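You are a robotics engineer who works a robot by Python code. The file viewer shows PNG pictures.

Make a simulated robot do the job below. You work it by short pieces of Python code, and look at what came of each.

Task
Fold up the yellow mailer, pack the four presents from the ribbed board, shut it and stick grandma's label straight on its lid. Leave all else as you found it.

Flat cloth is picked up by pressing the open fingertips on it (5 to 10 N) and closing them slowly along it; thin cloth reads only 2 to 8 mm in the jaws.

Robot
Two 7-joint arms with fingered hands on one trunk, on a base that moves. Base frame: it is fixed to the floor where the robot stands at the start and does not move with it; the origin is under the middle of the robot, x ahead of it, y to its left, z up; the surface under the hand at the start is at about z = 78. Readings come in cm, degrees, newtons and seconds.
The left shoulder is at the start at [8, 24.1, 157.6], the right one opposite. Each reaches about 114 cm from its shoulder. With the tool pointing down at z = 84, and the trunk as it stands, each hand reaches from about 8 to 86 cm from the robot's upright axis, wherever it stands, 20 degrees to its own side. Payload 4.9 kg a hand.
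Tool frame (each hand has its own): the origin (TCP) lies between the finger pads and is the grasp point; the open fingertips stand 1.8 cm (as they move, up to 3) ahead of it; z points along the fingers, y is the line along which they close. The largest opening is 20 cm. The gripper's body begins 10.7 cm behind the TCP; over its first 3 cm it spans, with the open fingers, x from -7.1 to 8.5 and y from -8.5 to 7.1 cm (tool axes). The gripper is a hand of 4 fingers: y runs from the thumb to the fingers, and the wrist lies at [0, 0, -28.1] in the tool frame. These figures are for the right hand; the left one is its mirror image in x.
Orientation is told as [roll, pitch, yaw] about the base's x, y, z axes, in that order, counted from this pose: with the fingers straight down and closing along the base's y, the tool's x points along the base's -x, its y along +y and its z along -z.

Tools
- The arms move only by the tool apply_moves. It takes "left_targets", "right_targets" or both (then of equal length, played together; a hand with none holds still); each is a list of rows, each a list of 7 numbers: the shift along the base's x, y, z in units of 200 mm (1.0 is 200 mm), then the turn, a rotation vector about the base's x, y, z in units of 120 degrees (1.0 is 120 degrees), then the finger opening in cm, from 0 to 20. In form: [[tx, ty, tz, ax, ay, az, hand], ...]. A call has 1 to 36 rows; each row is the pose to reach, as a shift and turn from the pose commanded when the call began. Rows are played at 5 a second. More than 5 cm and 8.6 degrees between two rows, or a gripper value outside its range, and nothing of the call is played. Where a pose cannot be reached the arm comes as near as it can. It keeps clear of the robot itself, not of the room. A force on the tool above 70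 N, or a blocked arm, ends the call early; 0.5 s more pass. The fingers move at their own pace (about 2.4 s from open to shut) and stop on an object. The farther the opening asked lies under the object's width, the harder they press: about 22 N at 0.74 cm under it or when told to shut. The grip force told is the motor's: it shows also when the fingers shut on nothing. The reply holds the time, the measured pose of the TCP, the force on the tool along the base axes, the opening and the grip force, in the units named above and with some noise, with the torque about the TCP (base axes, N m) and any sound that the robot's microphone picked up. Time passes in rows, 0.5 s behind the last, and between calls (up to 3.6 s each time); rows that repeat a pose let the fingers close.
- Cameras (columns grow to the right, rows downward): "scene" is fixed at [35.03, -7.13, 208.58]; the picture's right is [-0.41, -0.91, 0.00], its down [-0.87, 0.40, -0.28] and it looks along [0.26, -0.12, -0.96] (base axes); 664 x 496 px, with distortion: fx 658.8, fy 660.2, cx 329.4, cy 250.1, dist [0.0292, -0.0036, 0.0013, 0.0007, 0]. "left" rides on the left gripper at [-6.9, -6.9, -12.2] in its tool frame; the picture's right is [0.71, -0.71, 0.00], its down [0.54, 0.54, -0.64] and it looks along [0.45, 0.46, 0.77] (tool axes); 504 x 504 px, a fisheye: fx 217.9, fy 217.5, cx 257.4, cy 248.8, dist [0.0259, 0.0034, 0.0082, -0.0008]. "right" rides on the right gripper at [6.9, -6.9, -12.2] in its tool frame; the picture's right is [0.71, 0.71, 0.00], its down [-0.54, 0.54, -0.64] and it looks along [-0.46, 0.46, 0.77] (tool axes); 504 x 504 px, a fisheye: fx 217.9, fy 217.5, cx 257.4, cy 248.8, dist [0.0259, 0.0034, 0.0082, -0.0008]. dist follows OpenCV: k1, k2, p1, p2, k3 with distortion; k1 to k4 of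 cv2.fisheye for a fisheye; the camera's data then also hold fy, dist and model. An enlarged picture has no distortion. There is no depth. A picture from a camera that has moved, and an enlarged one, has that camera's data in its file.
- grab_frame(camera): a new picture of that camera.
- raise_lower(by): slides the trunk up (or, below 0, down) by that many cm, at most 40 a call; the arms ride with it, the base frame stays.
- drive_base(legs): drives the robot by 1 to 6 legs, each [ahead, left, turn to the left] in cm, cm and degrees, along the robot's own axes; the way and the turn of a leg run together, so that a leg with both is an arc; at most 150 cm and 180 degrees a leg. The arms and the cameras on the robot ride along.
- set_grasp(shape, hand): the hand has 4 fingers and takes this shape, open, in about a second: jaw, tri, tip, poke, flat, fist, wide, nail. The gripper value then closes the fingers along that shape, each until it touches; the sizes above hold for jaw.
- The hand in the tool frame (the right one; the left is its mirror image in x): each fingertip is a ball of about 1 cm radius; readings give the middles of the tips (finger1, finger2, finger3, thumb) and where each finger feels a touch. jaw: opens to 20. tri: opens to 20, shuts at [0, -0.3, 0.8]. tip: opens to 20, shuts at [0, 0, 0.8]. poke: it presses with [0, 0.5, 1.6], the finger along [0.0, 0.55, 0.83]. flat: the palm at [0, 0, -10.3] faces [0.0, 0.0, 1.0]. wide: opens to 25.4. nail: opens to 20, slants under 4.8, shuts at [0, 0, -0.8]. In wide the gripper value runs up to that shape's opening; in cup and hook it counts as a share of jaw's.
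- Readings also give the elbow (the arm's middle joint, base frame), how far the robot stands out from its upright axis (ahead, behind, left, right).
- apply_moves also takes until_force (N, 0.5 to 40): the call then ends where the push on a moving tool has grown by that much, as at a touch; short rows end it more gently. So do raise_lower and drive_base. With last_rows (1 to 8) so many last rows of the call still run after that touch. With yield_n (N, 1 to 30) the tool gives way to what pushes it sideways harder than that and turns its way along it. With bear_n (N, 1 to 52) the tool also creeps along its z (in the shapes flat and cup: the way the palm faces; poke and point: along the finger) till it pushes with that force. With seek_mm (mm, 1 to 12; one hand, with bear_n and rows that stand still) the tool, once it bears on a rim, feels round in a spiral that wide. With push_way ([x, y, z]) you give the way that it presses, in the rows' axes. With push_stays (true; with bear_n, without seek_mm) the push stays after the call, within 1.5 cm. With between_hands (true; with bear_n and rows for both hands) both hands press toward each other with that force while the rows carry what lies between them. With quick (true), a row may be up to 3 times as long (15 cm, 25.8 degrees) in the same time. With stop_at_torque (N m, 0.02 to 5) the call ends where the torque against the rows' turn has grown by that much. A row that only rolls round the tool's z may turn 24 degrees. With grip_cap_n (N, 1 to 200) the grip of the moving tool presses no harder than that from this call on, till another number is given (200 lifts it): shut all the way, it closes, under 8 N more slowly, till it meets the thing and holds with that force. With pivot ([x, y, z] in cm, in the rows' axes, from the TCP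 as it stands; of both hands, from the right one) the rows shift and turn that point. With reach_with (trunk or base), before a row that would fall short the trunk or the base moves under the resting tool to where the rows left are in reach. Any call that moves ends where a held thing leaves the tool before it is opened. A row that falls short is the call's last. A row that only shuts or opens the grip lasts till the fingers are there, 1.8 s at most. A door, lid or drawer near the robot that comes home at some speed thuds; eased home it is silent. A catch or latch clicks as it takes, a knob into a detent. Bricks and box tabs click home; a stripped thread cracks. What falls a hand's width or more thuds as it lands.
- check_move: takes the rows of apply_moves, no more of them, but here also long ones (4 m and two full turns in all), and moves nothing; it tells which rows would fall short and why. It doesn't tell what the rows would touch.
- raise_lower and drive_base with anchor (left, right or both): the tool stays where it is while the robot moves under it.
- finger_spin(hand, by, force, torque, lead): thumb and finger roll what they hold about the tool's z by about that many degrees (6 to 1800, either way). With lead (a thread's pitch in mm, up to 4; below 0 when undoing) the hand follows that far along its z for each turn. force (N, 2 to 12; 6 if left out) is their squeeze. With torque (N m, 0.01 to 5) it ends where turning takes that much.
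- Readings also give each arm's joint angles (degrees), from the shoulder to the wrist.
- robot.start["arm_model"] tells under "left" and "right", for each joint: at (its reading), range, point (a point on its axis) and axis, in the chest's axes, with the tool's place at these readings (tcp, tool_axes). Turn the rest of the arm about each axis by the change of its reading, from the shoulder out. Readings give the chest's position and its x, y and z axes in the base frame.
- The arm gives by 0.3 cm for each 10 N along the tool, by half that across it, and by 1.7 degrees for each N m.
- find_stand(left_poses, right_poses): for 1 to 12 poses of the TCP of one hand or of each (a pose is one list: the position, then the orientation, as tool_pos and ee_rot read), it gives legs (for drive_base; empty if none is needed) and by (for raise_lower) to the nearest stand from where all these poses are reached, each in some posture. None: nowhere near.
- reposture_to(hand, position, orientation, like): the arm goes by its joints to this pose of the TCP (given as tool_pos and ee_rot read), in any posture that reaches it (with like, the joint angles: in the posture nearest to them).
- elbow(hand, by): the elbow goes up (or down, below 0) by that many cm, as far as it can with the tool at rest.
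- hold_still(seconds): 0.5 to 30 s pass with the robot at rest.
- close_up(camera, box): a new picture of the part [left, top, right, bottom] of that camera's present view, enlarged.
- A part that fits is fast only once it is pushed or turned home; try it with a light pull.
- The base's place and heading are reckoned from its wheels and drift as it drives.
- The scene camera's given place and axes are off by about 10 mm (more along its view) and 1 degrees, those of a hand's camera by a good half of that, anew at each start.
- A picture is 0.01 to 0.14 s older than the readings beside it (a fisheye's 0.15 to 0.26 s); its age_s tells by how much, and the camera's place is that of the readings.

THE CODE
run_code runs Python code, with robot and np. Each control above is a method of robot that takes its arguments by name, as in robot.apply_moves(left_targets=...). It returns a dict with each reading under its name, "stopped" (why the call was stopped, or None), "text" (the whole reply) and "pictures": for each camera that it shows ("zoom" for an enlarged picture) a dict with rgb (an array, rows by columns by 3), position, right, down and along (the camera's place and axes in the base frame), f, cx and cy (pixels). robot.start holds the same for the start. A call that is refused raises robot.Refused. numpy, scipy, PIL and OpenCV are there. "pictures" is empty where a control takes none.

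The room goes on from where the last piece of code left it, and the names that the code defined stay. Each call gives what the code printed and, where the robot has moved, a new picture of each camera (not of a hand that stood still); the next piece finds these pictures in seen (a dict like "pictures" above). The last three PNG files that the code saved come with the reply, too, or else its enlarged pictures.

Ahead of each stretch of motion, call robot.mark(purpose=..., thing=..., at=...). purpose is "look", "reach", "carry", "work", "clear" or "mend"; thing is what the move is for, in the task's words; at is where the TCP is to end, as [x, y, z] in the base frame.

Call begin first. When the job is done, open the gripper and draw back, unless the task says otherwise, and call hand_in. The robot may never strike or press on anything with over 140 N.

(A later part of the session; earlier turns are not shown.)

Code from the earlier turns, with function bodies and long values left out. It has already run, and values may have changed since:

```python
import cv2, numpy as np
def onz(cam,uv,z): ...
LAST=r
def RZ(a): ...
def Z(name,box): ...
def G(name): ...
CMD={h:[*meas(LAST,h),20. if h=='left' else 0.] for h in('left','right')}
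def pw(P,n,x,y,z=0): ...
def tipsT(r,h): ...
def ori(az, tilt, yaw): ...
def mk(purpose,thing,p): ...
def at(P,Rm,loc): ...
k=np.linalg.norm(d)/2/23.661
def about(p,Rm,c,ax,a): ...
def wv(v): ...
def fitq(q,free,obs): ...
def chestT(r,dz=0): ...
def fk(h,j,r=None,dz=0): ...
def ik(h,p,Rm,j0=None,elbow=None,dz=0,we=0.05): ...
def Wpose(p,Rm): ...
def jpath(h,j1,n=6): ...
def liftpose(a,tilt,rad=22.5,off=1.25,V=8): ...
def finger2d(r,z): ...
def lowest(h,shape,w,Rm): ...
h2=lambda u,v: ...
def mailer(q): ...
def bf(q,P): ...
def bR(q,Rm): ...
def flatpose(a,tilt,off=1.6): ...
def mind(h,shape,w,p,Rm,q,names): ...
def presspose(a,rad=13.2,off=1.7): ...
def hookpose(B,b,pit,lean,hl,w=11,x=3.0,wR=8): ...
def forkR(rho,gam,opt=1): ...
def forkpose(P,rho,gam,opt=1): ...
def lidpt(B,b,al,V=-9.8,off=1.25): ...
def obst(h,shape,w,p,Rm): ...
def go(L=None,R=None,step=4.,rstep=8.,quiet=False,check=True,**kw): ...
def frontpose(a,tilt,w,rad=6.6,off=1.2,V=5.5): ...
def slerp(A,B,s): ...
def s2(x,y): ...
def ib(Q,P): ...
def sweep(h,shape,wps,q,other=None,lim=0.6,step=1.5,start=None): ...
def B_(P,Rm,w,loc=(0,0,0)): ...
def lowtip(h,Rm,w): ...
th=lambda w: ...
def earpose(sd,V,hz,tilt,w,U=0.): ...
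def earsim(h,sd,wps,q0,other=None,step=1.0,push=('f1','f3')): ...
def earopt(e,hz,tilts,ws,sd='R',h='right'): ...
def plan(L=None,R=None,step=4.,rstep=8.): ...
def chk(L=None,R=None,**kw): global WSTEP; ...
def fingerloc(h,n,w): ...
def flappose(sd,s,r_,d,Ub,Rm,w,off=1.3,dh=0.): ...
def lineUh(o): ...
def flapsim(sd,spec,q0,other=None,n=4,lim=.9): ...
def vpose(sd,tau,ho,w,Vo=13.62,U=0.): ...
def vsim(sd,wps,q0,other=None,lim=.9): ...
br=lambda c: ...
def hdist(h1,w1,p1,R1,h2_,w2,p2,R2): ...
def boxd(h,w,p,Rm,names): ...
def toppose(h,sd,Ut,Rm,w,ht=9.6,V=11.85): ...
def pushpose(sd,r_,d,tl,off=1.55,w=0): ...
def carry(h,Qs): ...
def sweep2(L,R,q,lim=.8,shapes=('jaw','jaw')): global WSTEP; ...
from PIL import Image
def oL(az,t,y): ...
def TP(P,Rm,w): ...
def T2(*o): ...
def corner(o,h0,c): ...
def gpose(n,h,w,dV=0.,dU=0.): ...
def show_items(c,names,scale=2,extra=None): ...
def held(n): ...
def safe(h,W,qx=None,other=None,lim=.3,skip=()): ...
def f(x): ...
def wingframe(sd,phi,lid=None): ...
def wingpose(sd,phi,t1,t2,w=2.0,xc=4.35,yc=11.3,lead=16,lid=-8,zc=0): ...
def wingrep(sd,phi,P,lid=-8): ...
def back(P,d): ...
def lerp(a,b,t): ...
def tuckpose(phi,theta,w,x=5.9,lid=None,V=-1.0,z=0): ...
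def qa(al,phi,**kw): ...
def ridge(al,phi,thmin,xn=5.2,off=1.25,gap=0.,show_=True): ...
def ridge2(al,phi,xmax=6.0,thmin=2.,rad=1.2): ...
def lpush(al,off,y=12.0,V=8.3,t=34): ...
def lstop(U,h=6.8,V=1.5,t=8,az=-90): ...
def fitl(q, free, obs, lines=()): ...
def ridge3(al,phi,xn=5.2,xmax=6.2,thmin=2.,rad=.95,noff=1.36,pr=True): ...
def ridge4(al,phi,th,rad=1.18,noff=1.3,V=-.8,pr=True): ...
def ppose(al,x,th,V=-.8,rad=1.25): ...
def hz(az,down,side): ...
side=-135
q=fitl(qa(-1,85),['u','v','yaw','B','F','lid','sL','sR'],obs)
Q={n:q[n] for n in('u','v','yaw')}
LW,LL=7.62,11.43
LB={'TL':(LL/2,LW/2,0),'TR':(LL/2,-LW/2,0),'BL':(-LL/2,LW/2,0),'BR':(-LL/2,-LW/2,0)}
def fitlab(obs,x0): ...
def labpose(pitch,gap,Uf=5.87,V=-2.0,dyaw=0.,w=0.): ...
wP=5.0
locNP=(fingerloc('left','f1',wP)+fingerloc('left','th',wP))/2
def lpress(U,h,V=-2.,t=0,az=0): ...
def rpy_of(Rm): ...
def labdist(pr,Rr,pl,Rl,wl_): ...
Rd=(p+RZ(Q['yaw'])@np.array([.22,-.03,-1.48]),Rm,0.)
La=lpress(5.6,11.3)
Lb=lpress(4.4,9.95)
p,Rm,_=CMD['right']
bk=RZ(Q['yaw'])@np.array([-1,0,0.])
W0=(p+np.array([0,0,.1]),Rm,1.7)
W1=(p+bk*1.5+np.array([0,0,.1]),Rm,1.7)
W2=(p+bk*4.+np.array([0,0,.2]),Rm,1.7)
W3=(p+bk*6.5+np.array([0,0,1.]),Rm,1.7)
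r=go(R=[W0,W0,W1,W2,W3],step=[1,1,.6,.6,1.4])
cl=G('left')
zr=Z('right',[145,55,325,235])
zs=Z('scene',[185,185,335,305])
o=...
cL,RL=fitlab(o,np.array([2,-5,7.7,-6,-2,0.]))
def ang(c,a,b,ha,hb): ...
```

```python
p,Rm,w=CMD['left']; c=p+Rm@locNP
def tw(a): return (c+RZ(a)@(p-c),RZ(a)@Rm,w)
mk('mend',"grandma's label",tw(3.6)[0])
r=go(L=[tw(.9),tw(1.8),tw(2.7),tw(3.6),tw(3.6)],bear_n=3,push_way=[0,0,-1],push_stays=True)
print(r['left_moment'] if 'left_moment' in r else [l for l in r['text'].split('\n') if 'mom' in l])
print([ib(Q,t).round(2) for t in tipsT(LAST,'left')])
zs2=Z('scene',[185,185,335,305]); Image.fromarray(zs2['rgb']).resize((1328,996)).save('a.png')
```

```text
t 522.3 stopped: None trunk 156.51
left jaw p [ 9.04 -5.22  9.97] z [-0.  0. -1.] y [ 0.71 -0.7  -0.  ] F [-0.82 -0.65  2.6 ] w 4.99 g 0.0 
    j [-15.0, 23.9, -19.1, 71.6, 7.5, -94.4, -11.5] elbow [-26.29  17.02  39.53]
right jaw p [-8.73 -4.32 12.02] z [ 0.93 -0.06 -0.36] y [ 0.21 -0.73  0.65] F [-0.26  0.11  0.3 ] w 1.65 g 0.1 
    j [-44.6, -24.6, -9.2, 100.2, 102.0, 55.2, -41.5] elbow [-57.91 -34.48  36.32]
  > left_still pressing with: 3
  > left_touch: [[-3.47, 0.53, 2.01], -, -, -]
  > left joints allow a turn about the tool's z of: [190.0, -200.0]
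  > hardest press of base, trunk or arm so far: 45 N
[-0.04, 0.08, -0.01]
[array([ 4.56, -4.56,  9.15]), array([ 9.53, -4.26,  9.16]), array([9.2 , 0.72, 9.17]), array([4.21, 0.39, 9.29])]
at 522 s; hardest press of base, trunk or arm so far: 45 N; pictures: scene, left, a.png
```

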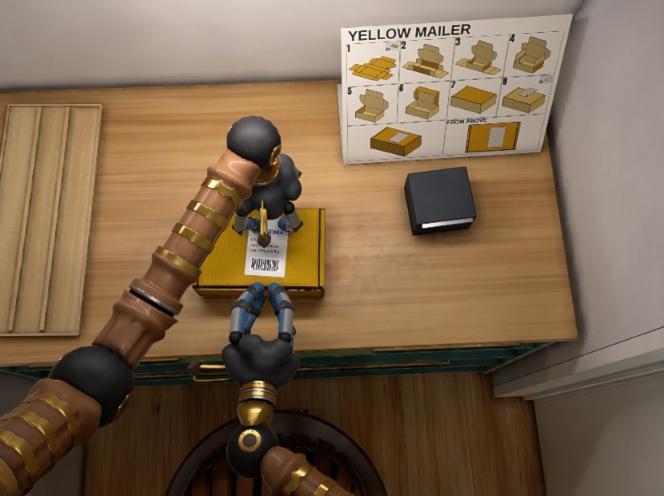

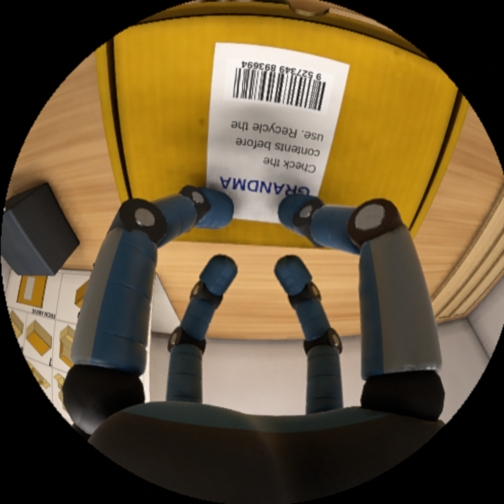

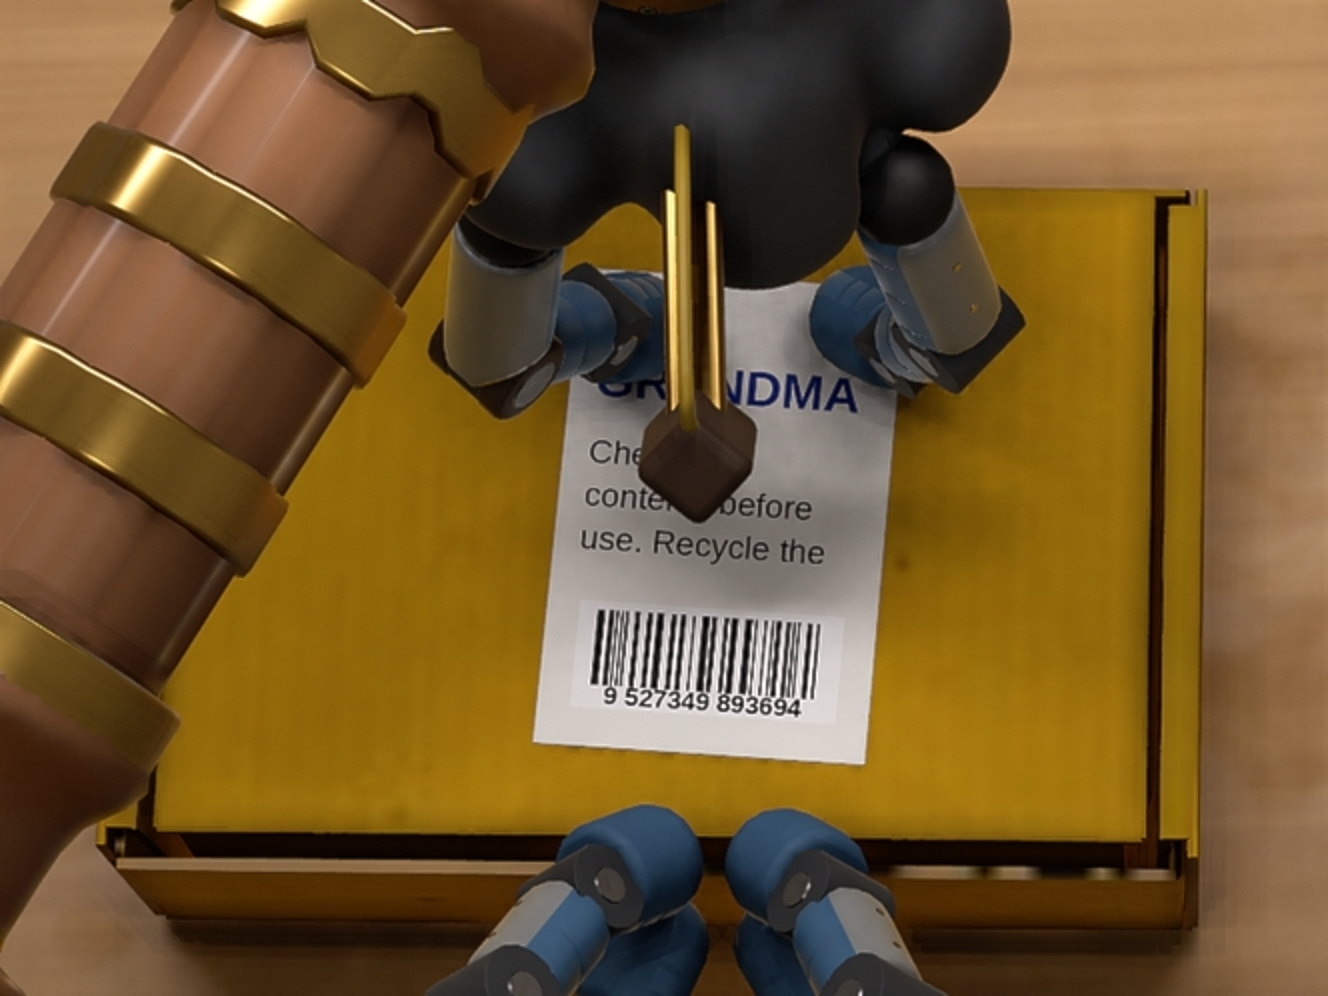

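```python
def lidh(U): return 7.98-(7.95-U)*(0.62/15.4)
locT=fingerloc('left','th',wP)
def thumb(U,V,dh): return B_((U,V,lidh(U)+1.22+dh),ori(-45,8,-135),wP,locT)
p,Rm,w=CMD['left']; La=(p+np.array([-.5,.2,1.3]),Rm,wP); Lb=thumb(-4.2,4.1,1.1); Lc=thumb(-4.3,4.1,.25)
p,Rm,w=CMD['right']; Rp=(p+np.array([-2.,-20,9]),Rm,6.); Ra=(p+np.array([-1.2,-3,2]),Rm,2.5); Rb=lerp(Ra,Rp,.8)
sweep2([La,Lb,Lc],[Ra,Rb,Rp],q,lim=.8); chk(L=[La,Lb,Lc],R=[Ra,Rb,Rp])
print([ib(Q,Lc[0]+Lc[1]@fingerloc('left',n,wP)).round(2) for n in('f1','f2','f3','th')])
```

```text
0 ['L:lid/f1tip 0.8']
1 []
2 ['L:lid/thtip 0.7']
every row is in reach
[array([-4.32, -0.83,  9.44]), array([ 0.6 , -0.8 ,  9.93]), array([0.63, 4.12, 9.44]), array([-4.3 ,  4.1 ,  8.96])]
at 522 s; hardest press of base, trunk or arm so far: 45 N; pictures: scene
```

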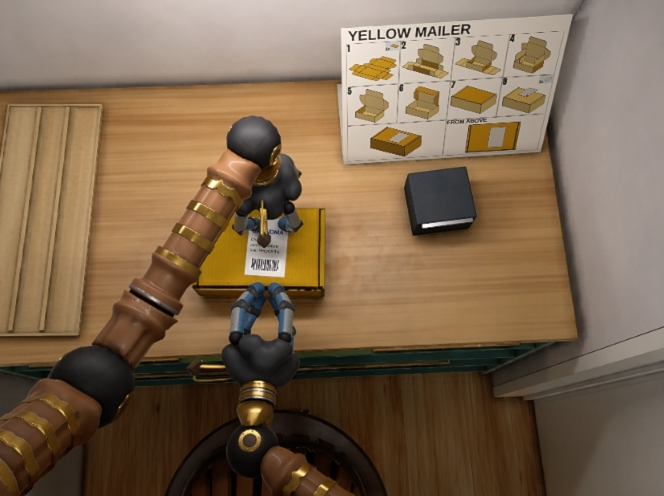

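```python
mk('mend',"grandma's label",Lc[0])
r=go(L=[La,Lb,Lc],R=[Ra,Rb,Rp],step=3.5,quiet=True)
print([ib(Q,t).round(2) for t in tipsT(LAST,'left')])
p,Rm,w=CMD['left']; tv=ib(Q,p+Rm@locT); d=RZ(Q['yaw'])@np.array([0,-1,0.]); D=tv[1]-2.6
r=go(L=[(p,Rm,w)]*4+[(p+d*D*s,Rm,w) for s in np.linspace(.15,1,7)],bear_n=2.5,push_way=[0,0,-1])
print([ib(Q,t).round(2) for t in tipsT(LAST,'left')])
cl=G('left'); Image.fromarray(cl['rgb']).resize((1008,1008)).save('a.png')
zs2=Z('scene',[185,185,335,305]); Image.fromarray(zs2['rgb']).resize((1328,996)).save('b.png')
```

```text
[array([-4.3 , -0.73,  9.4 ]), array([ 0.56, -0.71,  9.92]), array([0.57, 4.26, 9.42]), array([-4.42,  4.23,  9.05])]
t 527.3 stopped: None trunk 156.61
left jaw p [ 0.51 -2.52 10.29] z [ 0.09 -0.1  -0.99] y [ 0.66 -0.74  0.13] F [0.2 3.3 1.8] w 5.1 g 0.1 
    j [-10.5, 6.5, -19.3, 94.4, 4.5, -93.2, -17.8] elbow [-38.28  20.63  34.92]
right jaw p [-10.68 -24.61  20.86] z [ 0.93 -0.06 -0.36] y [ 0.2  -0.73  0.65] F [ 0.82  0.11 -0.5 ] w 6.18 g 0.0 
    j [-45.7, -48.0, 8.3, 122.8, 111.5, 40.6, -46.0] elbow [-67.74 -46.5   45.45]
  > left_touch: [-, -, -, [-0.31, -3.83, 1.91]]
  > left joints allow a turn about the tool's z of: [150.0, -190.0]
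  > hardest press of base, trunk or arm so far: 45 N
[array([-4.1 , -2.26,  9.46]), array([ 0.76, -2.26,  9.96]), array([0.78, 2.71, 9.5 ]), array([-4.25,  2.82,  9.01])]
at 527 s; hardest press of base, trunk or arm so far: 45 N; pictures: scene, right, left, a.png, b.png
```

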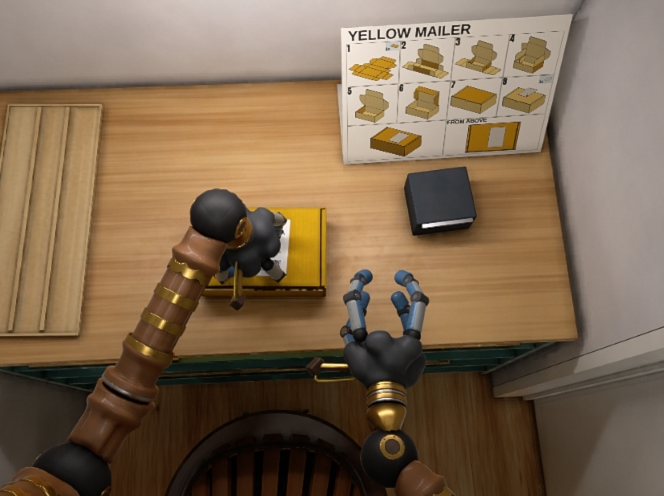

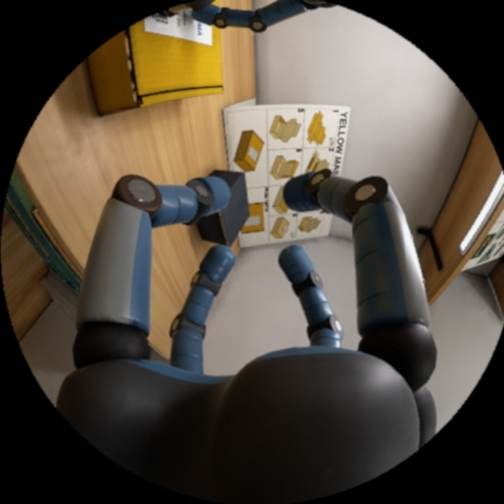

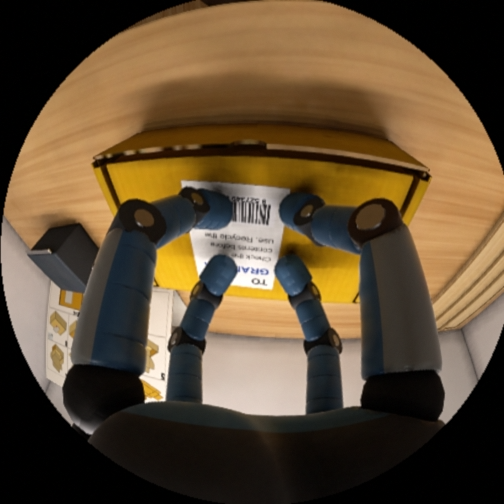

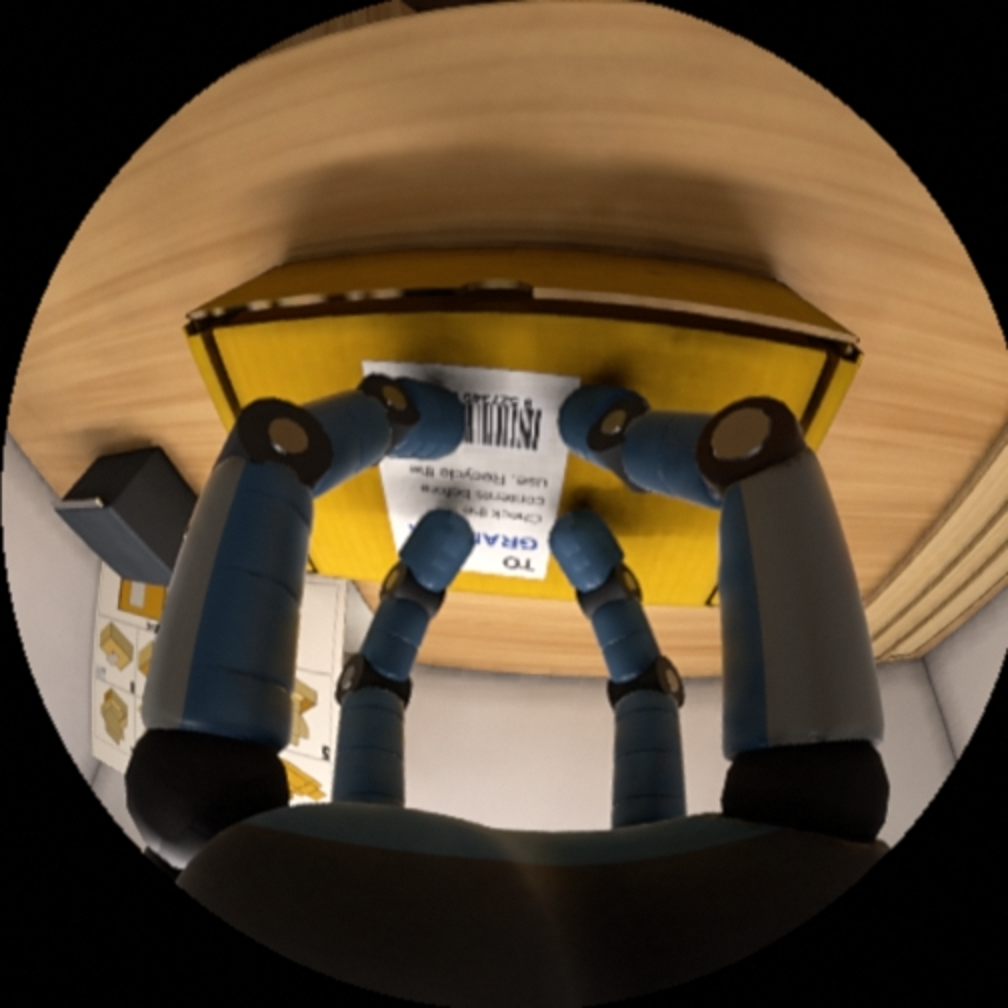

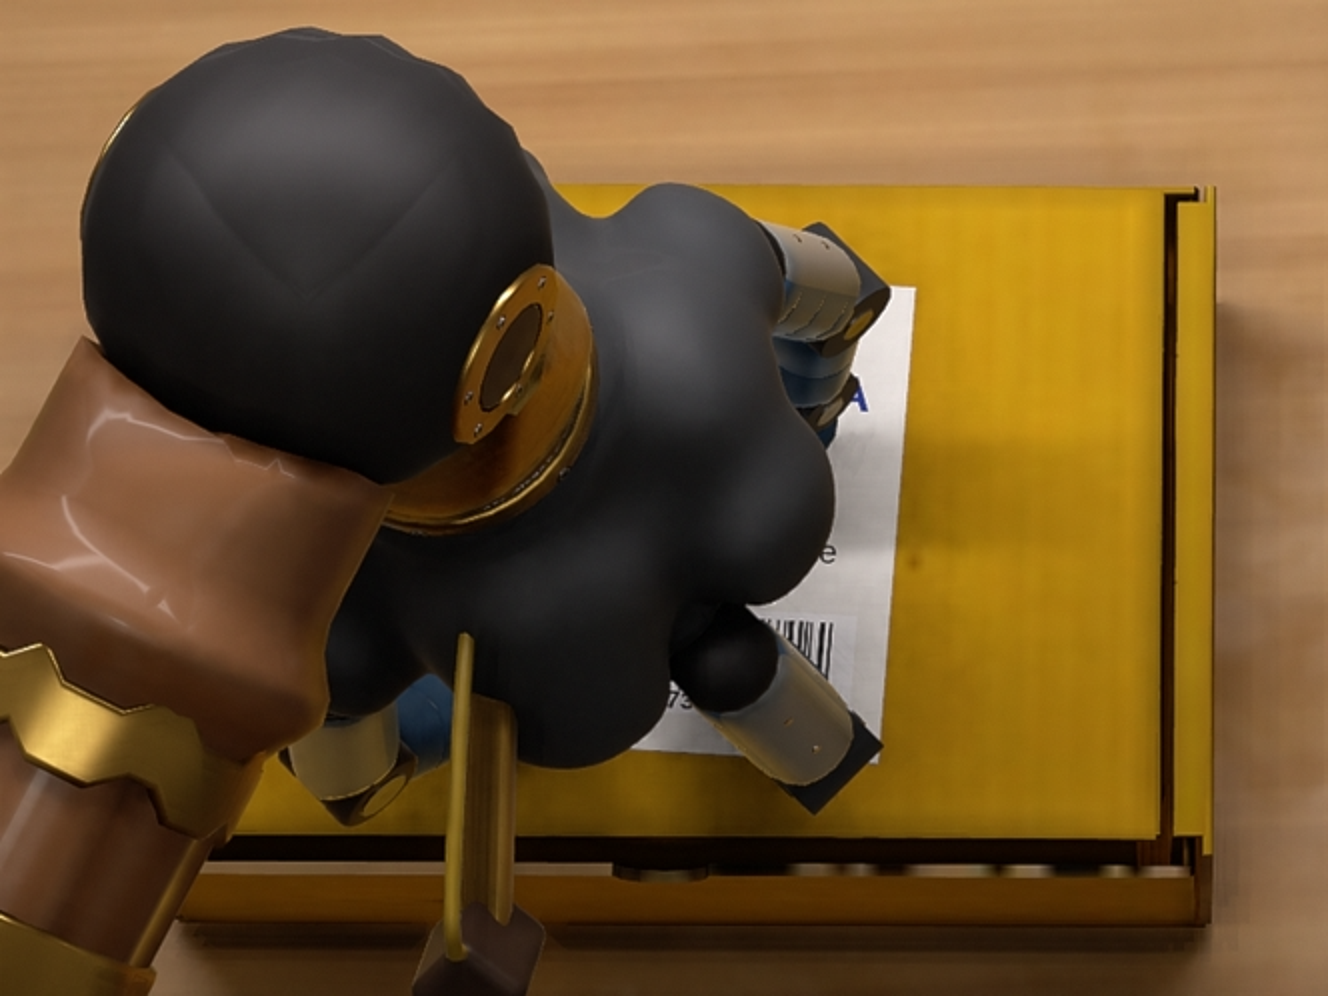

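```python
def smooth(U,w,dh): return B_((U,-1.77-U*.056,lidh(U)+1.3+dh),RZ(-3.2)@ori(0,2.2,-135),w,(0,0,.8))
p,Rm,w=CMD['left']; La=(p+np.array([0,.15,1.1]),Rm,4.5); Lb=smooth(-3.6,1.3,1.0); Lc=smooth(-3.6,1.3,.15)
mk('reach',"grandma's label",Lc[0])
r=go(L=[La,Lb,Lc],step=2.,quiet=True)
p,Rm,w=CMD['left']; d=smooth(3.6,1.3,.15)[0]-Lc[0]
mk('work',"grandma's label",p+d)
r=go(L=[(p,Rm,w)]*4+[(p+d*s,Rm,w) for s in np.linspace(.08,1,12)],bear_n=8,push_way=[0,0,-1])
print([ib(Q,t).round(2) for t in tipsT(LAST,'left')])
```

```text
t 532.6 stopped: None trunk 156.6
left jaw p [ 5.61 -5.18 10.06] z [ 0.04 -0.   -1.  ] y [ 0.63 -0.78  0.03] F [-4.62  0.53 10.3 ] w 1.31 g 0.1 
    j [-13.9, 18.1, -20.9, 79.9, 5.3, -94.7, -16.5] elbow [-30.28  18.41  37.39]
right jaw p [-10.7  -24.61  20.89] z [ 0.93 -0.06 -0.36] y [ 0.2  -0.73  0.65] F [-0.15 -0.17  0.5 ] w 6.18 g 0.1 
    j [-45.7, -48.0, 8.3, 122.8, 111.6, 40.7, -46.2] elbow [-67.53 -46.69  45.7 ]
  > left_touch: [-, -, -, [-0.34, -1.76, 1.96]]
  > left joints allow a turn about the tool's z of: [200.0, -200.0]
  > hardest press of base, trunk or arm so far: 45 N
[array([ 2.28, -3.18,  9.26]), array([ 4.56, -3.36,  9.34]), array([ 4.73, -1.  ,  9.27]), array([ 2.38, -0.83,  9.19])]
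at 533 s; hardest press of base, trunk or arm so far: 45 N; pictures: scene, left
```

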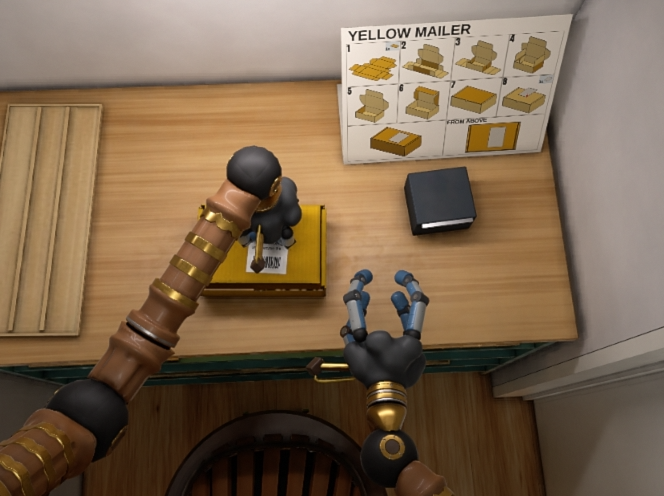

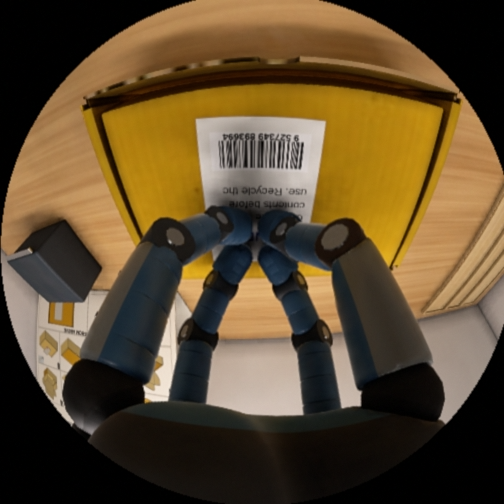

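```python
zs=Z('scene',[185,185,335,305]); Image.fromarray(zs['rgb']).resize((1328,996)).save('a.png')
cl=G('left'); Image.fromarray(cl['rgb']).resize((1008,1008)).save('b.png')
```

```text
at 533 s; hardest press of base, trunk or arm so far: 45 N; pictures: a.png, b.png
```

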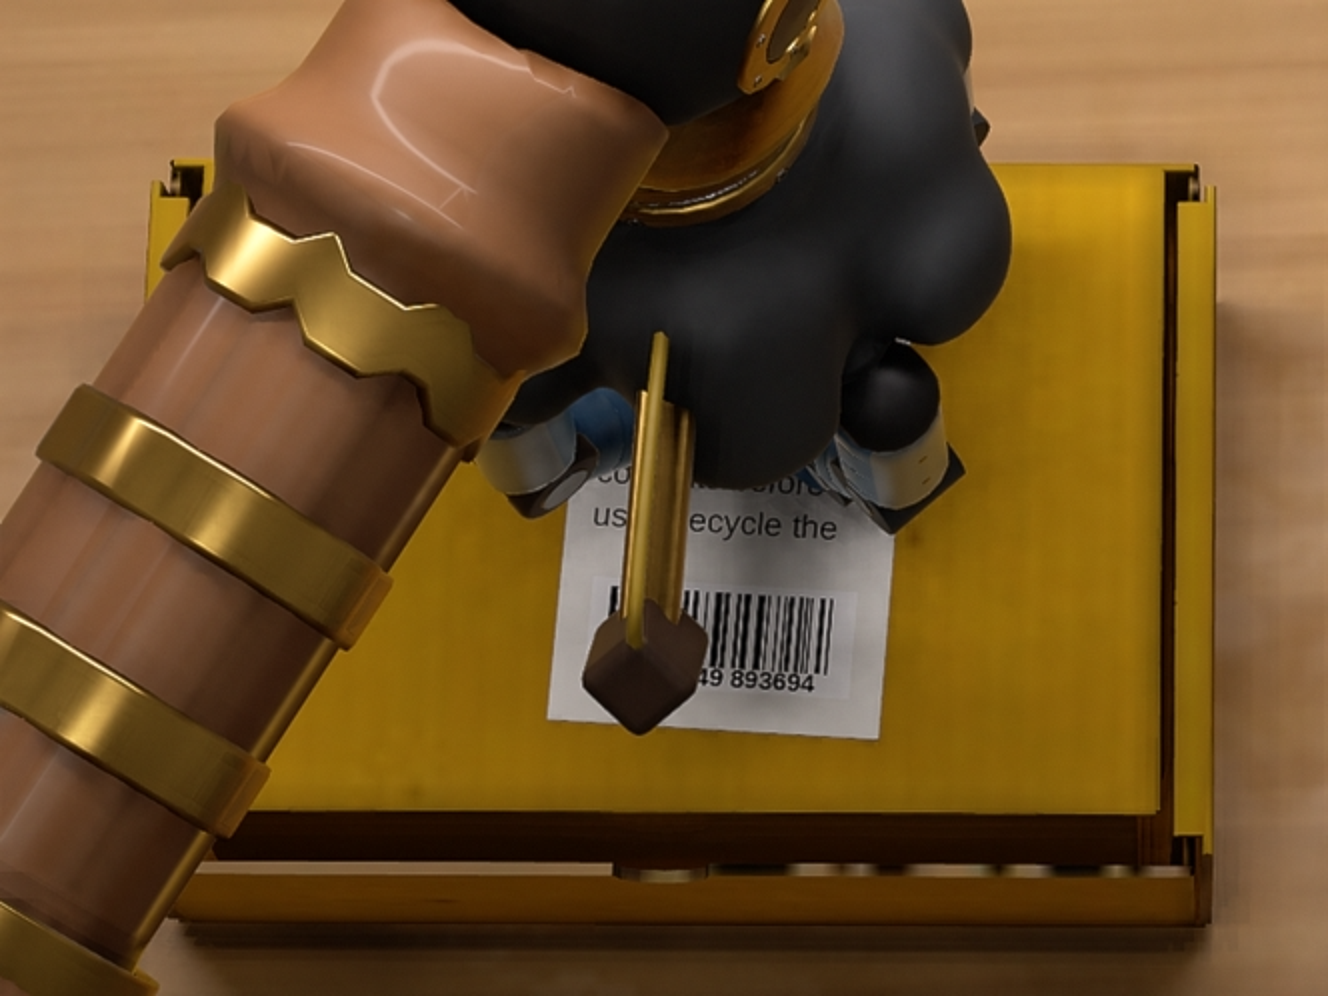

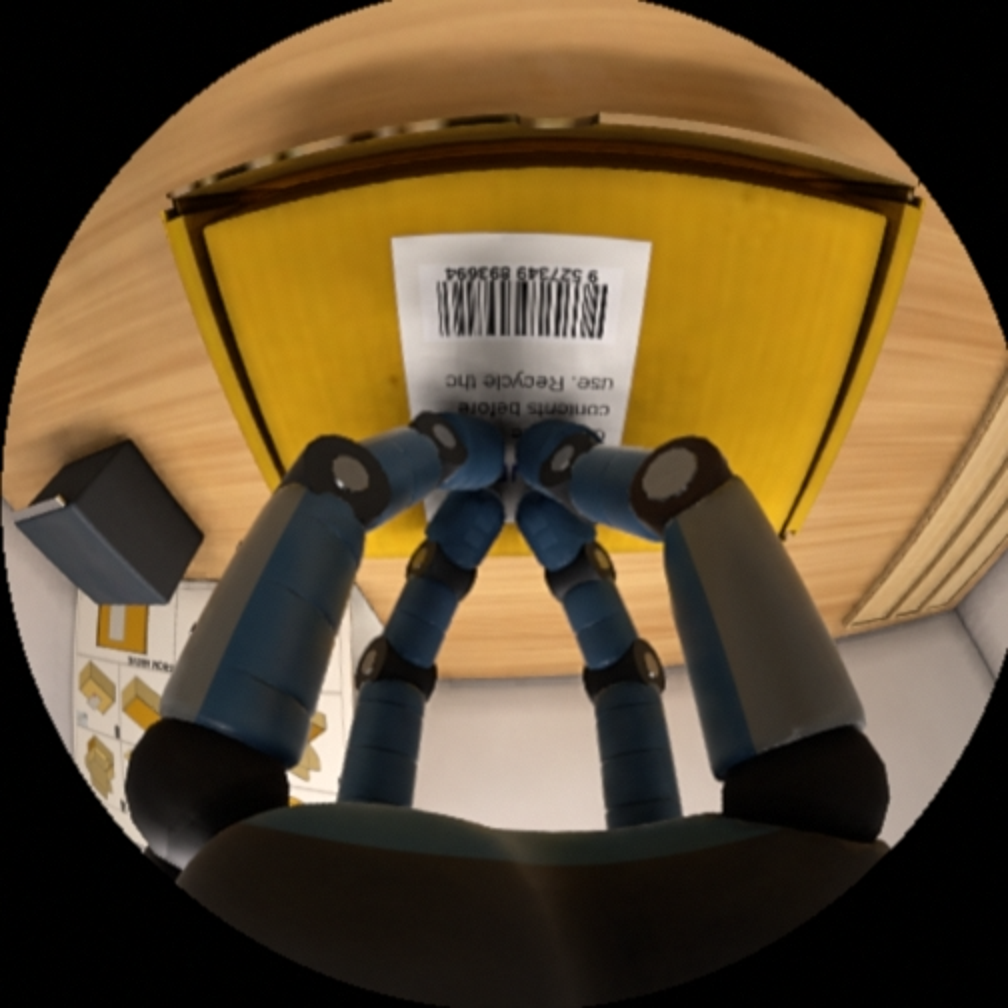

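```python
A=onz(zs,np.array([548,720])/2,7.5); Bq=onz(zs,np.array([878,740])/2,7.5); ly=(A-Bq)/np.linalg.norm(A-Bq); lx=np.array([ly[1],-ly[0],0]); lc=(A+Bq)/2+lx*LL/2
print(ib(Q,lc),np.degrees(np.arctan2(lx[1],lx[0])))
p,Rm,w=CMD['left']; lt=fingerloc('left','th',w); t0=p+Rm@lt; print((t0-lc)@lx,(t0-lc)@ly)
Rs=RZ(Q['yaw']-3.2)@ori(-40,4.5,-135)
def rub(a,b): 
    c=lc+lx*a+ly*b; c[2]=t0[2]+(a-(t0-lc)@lx)*0.04; return (at(c,Rs,lt),Rs,w)
Wr=[rub(4.3,-2.4),rub(-4.9,-2.4),rub(4.0,2.4),rub(-4.9,2.4)]
pl=plan(L=Wr,step=1.0)['left']; print(len(pl))
el=[ik('left',x[0],x[1])[2] for x in Wr]; print([np.hypot(e[0]+54.2,e[1]).round(1) for e in el])
assert len(pl)<=36
mk('work',"grandma's label",Wr[-1][0])
r=go(L=Wr,step=1.0,bear_n=6,push_way=[0,0,-1])
print([ib(Q,t).round(2) for t in tipsT(LAST,'left')])
cl=G('left'); Image.fromarray(cl['rgb']).resize((1008,1008)).save('a.png')
zs=Z('scene',[185,185,335,305]); Image.fromarray(zs['rgb']).resize((1328,996)).save('b.png')
```

```text
[ 0.61 -1.67  7.5 ] -6.060952189811064
1.8081763076874005 0.8944276074064664
35
[np.float64(31.3), np.float64(26.5), np.float64(31.1), np.float64(26.3)]
t 540.0 stopped: None trunk 156.55
left jaw p [-0.79 -2.84  9.81] z [ 0.06 -0.06 -1.  ] y [ 0.62 -0.78  0.08] F [ 1.17 -1.04  5.8 ] w 1.36 g 0.0 
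    j [-11.8, 7.2, -19.8, 93.3, 3.5, -95.4, -19.2] elbow [-37.86  20.65  34.83]
right jaw p [-10.68 -24.61  20.89] z [ 0.93 -0.06 -0.36] y [ 0.2  -0.73  0.65] F [-0.32 -0.02 -0.2 ] w 6.18 g 0.2 
    j [-45.7, -48.0, 8.3, 122.8, 111.6, 40.7, -46.1] elbow [-67.56 -46.7   45.71]
  > left_touch: [-, -, -, [0.49, -1.89, 1.94]]
  > left joints allow a turn about the tool's z of: [150.0, -190.0]
  > hardest press of base, trunk or arm so far: 45 N
[array([-4.2 , -1.25,  8.96]), array([-1.93, -1.38,  9.16]), array([-1.71,  1.01,  9.03]), array([-4.17,  1.17,  8.88])]
at 540 s; hardest press of base, trunk or arm so far: 45 N; pictures: scene, left, a.png, b.png
```

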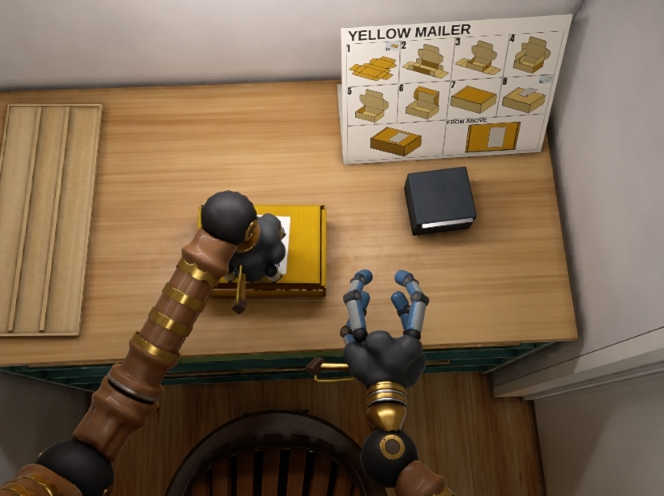

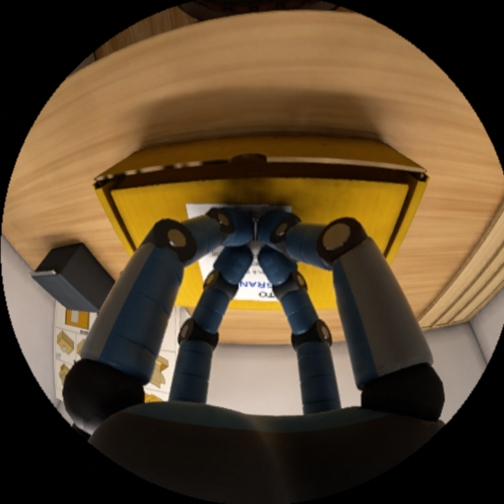

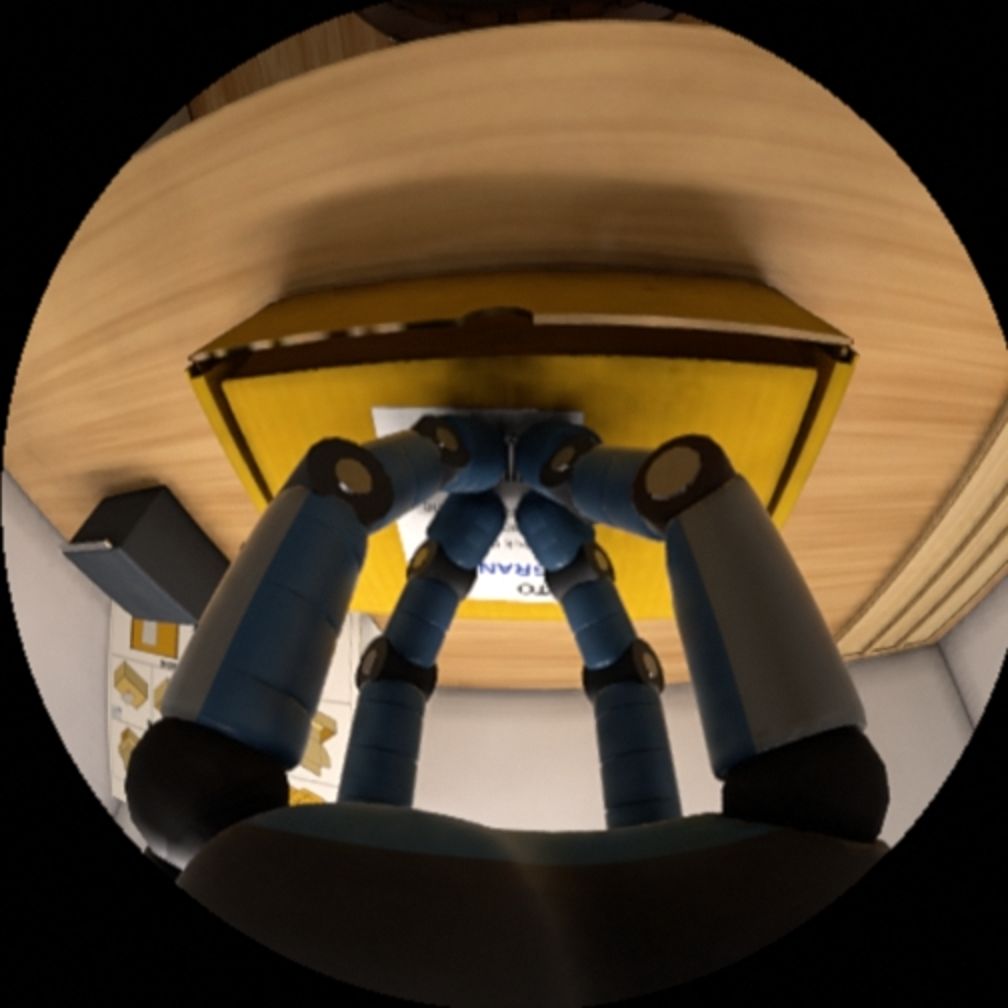

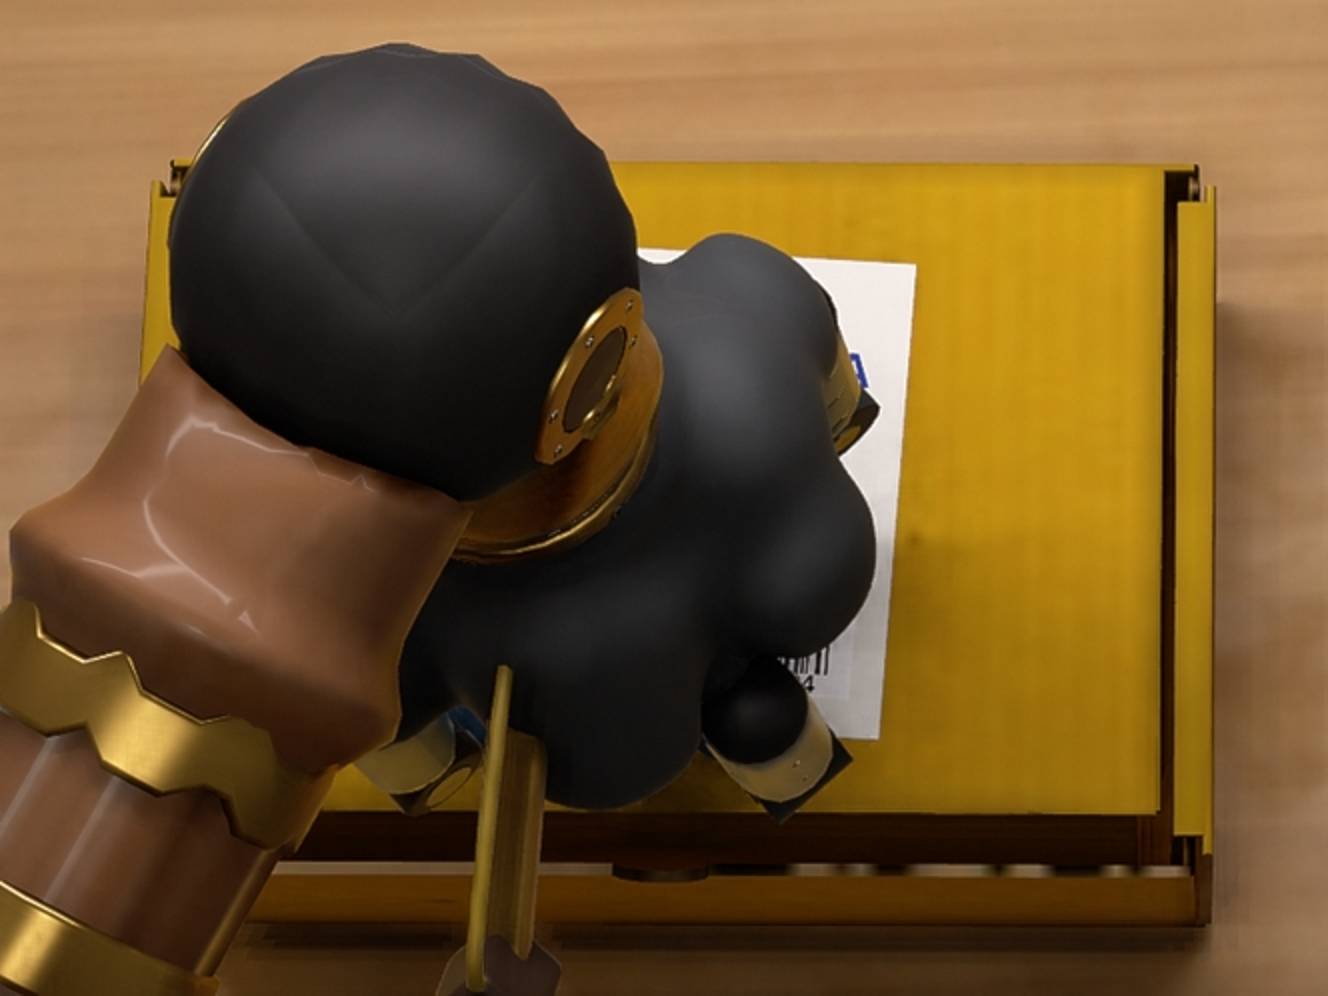

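```python
obs=[(zs,('sR',7.97,8.15),np.array([1213,187])/2),(zs,('sR',7.97,-8.15),np.array([1209,853])/2),(zs,('sL',7.97,-8.15),np.array([153,181])/2),(zs,('F',7.87,12.2),np.array([1191,873])/2),(zs,('F',0,12.2),np.array([1198,925])/2),
(zs,('B',7.87,-12.2),np.array([1197,167])/2),(zs,('B',7.87,12.2),np.array([170,162])/2),(zs,('lid',15.6,-11.4),np.array([1158,811])/2)]
q=fitl(q,['u','v','yaw','B','F','lid'],obs); Q={n:q[n] for n in('u','v','yaw')}
P=mailer(q); print([ib(Q,pw(P,n,7.87*k,0)).round(2) for n in 'FB'])
wF=1.6; locU=(fingerloc('right','f1',wF)+fingerloc('right','f2',wF))/2
RF=hz(Q['yaw'],20,side)
tips_={n:RF@fingerloc('right',n,wF) for n in('f1','f2','f3','th')}; print(tips_)
def rfront(U,h=7.0,V=-3.): return (at(bf(Q,(U,V,h)),RF,locU),RF,wF)
wB=5.0; locNB=(fingerloc('left','f1',wB)+fingerloc('left','th',wB))/2
def lback(U,h=7.2,V=-3.): return B_((U,V,h),ori(0,0,-135),wB,locNB)
p,Rm,w=CMD['left']; La=(p+np.array([.5,0,1.8]),Rm,2.); Lb=lback(10.,10.6); Lc=lback(10.5,7.2)
Rc=rfront(-10.6); Ra=lerp(tuple(CMD['right']),rfront(-12.5,9),.35); Rb=rfront(-12.3,8,-5)
sweep2([La,Lb,Lc],[Ra,Rb,Rc],q,lim=1.0); chk(L=[La,Lb,Lc,lback(9.1)],R=[Ra,Rb,Rc,rfront(-9.2)])
```

```text
{'u': 2.22, 'v': -3.19, 'yaw': -2.68, 'B': 85.36, 'F': 86.15, 'lid': 98.35} alpha -3.7 res [ 0.  -0.6  0.7  0.3  1.1  0.5  0.5  0.  -2.3 -0.2 -0.8 -0.3  0.7  0.4
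 -0.   0. ]
[array([-8.48,  0.  ,  7.85]), array([ 8.59, -0.  ,  7.84])]
{'f1': array([1.25, 1.22, 0.92]), 'f2': array([ 1.13, -1.33,  0.92]), 'f3': array([ 0.26, -1.29, -1.47]), 'th': array([ 0.38,  1.26, -1.47])}
0 ['L:lid/f3tip 0.9']
1 []
2 ['L:B/f12 0.3', 'L:lid/f12 0.3']
every row is in reach
at 540 s; hardest press of base, trunk or arm so far: 45 N; pictures: scene
```

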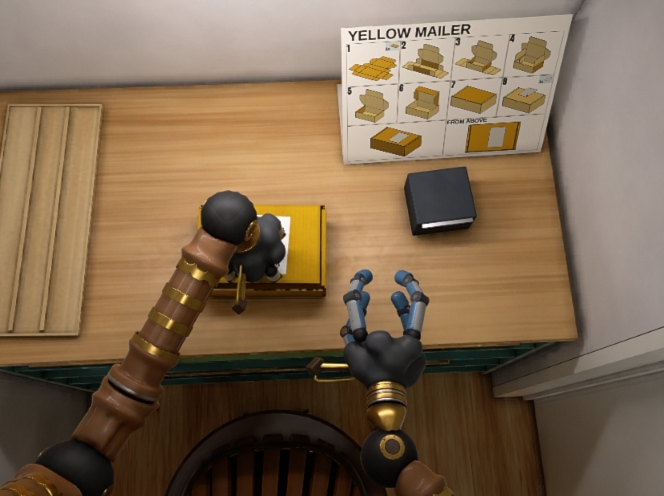

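```python
mk('reach','yellow mailer',Lc[0])
r=go(L=[La,Lb,Lc],R=[Ra,Rb,Rc],step=3.5,quiet=True)
mk('work','yellow mailer',lback(9.2)[0])
r=go(L=[lback(9.2)],R=[rfront(-9.2)],step=.3,until_force=9)
print([ib(Q,t).round(2) for t in tipsT(LAST,'left')],[ib(Q,t).round(2) for t in tipsT(LAST,'right')])
zs=Z('scene',[185,185,335,305]); Image.fromarray(zs['rgb']).resize((1328,996)).save('a.png')
```

```text
t 544.4 stopped: None trunk 156.54
left jaw p [13.71 -6.66  8.08] z [-0.  0. -1.] y [ 0.68 -0.73 -0.  ] F [ 4.06 -0.76  2.1 ] w 5.02 g 0.1 
    j [-17.3, 31.9, -18.3, 56.2, 9.3, -86.8, -14.8] elbow [-21.54  14.57  42.98]
right jaw p [-8.62 -5.88  6.15] z [ 0.94 -0.04 -0.34] y [ 0.21 -0.71  0.67] F [-3.95  1.55  0.1 ] w 1.56 g 0.1 
    j [-44.8, -23.0, -7.3, 89.5, 94.1, 51.4, -30.8] elbow [-56.95 -33.42  35.9 ]
  > left_touch: [[-5.35, -0.48, 0.03], -, -, -]
  > right_touch: [[1.54, 0.49, 1.93], [0.63, 1.39, 1.72], -, -]
  > left joints allow a turn about the tool's z of: [170.0, -200.0]
  > right joints allow a turn about the tool's z of: [200.0, -140.0]
  > hardest press of base, trunk or arm so far: 45 N
[array([ 9.37, -5.31,  7.27]), array([14.07, -5.41,  7.31]), array([14.09, -0.39,  7.28]), array([ 9.11, -0.35,  7.3 ])] [array([-9.63, -1.9 ,  6.97]), array([-9.68, -4.35,  6.97]), array([-10.32,  -4.38,   4.84]), array([-10.38,  -1.98,   4.77])]
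at 544 s; hardest press of base, trunk or arm so far: 45 N; pictures: scene, right, left, a.png
```

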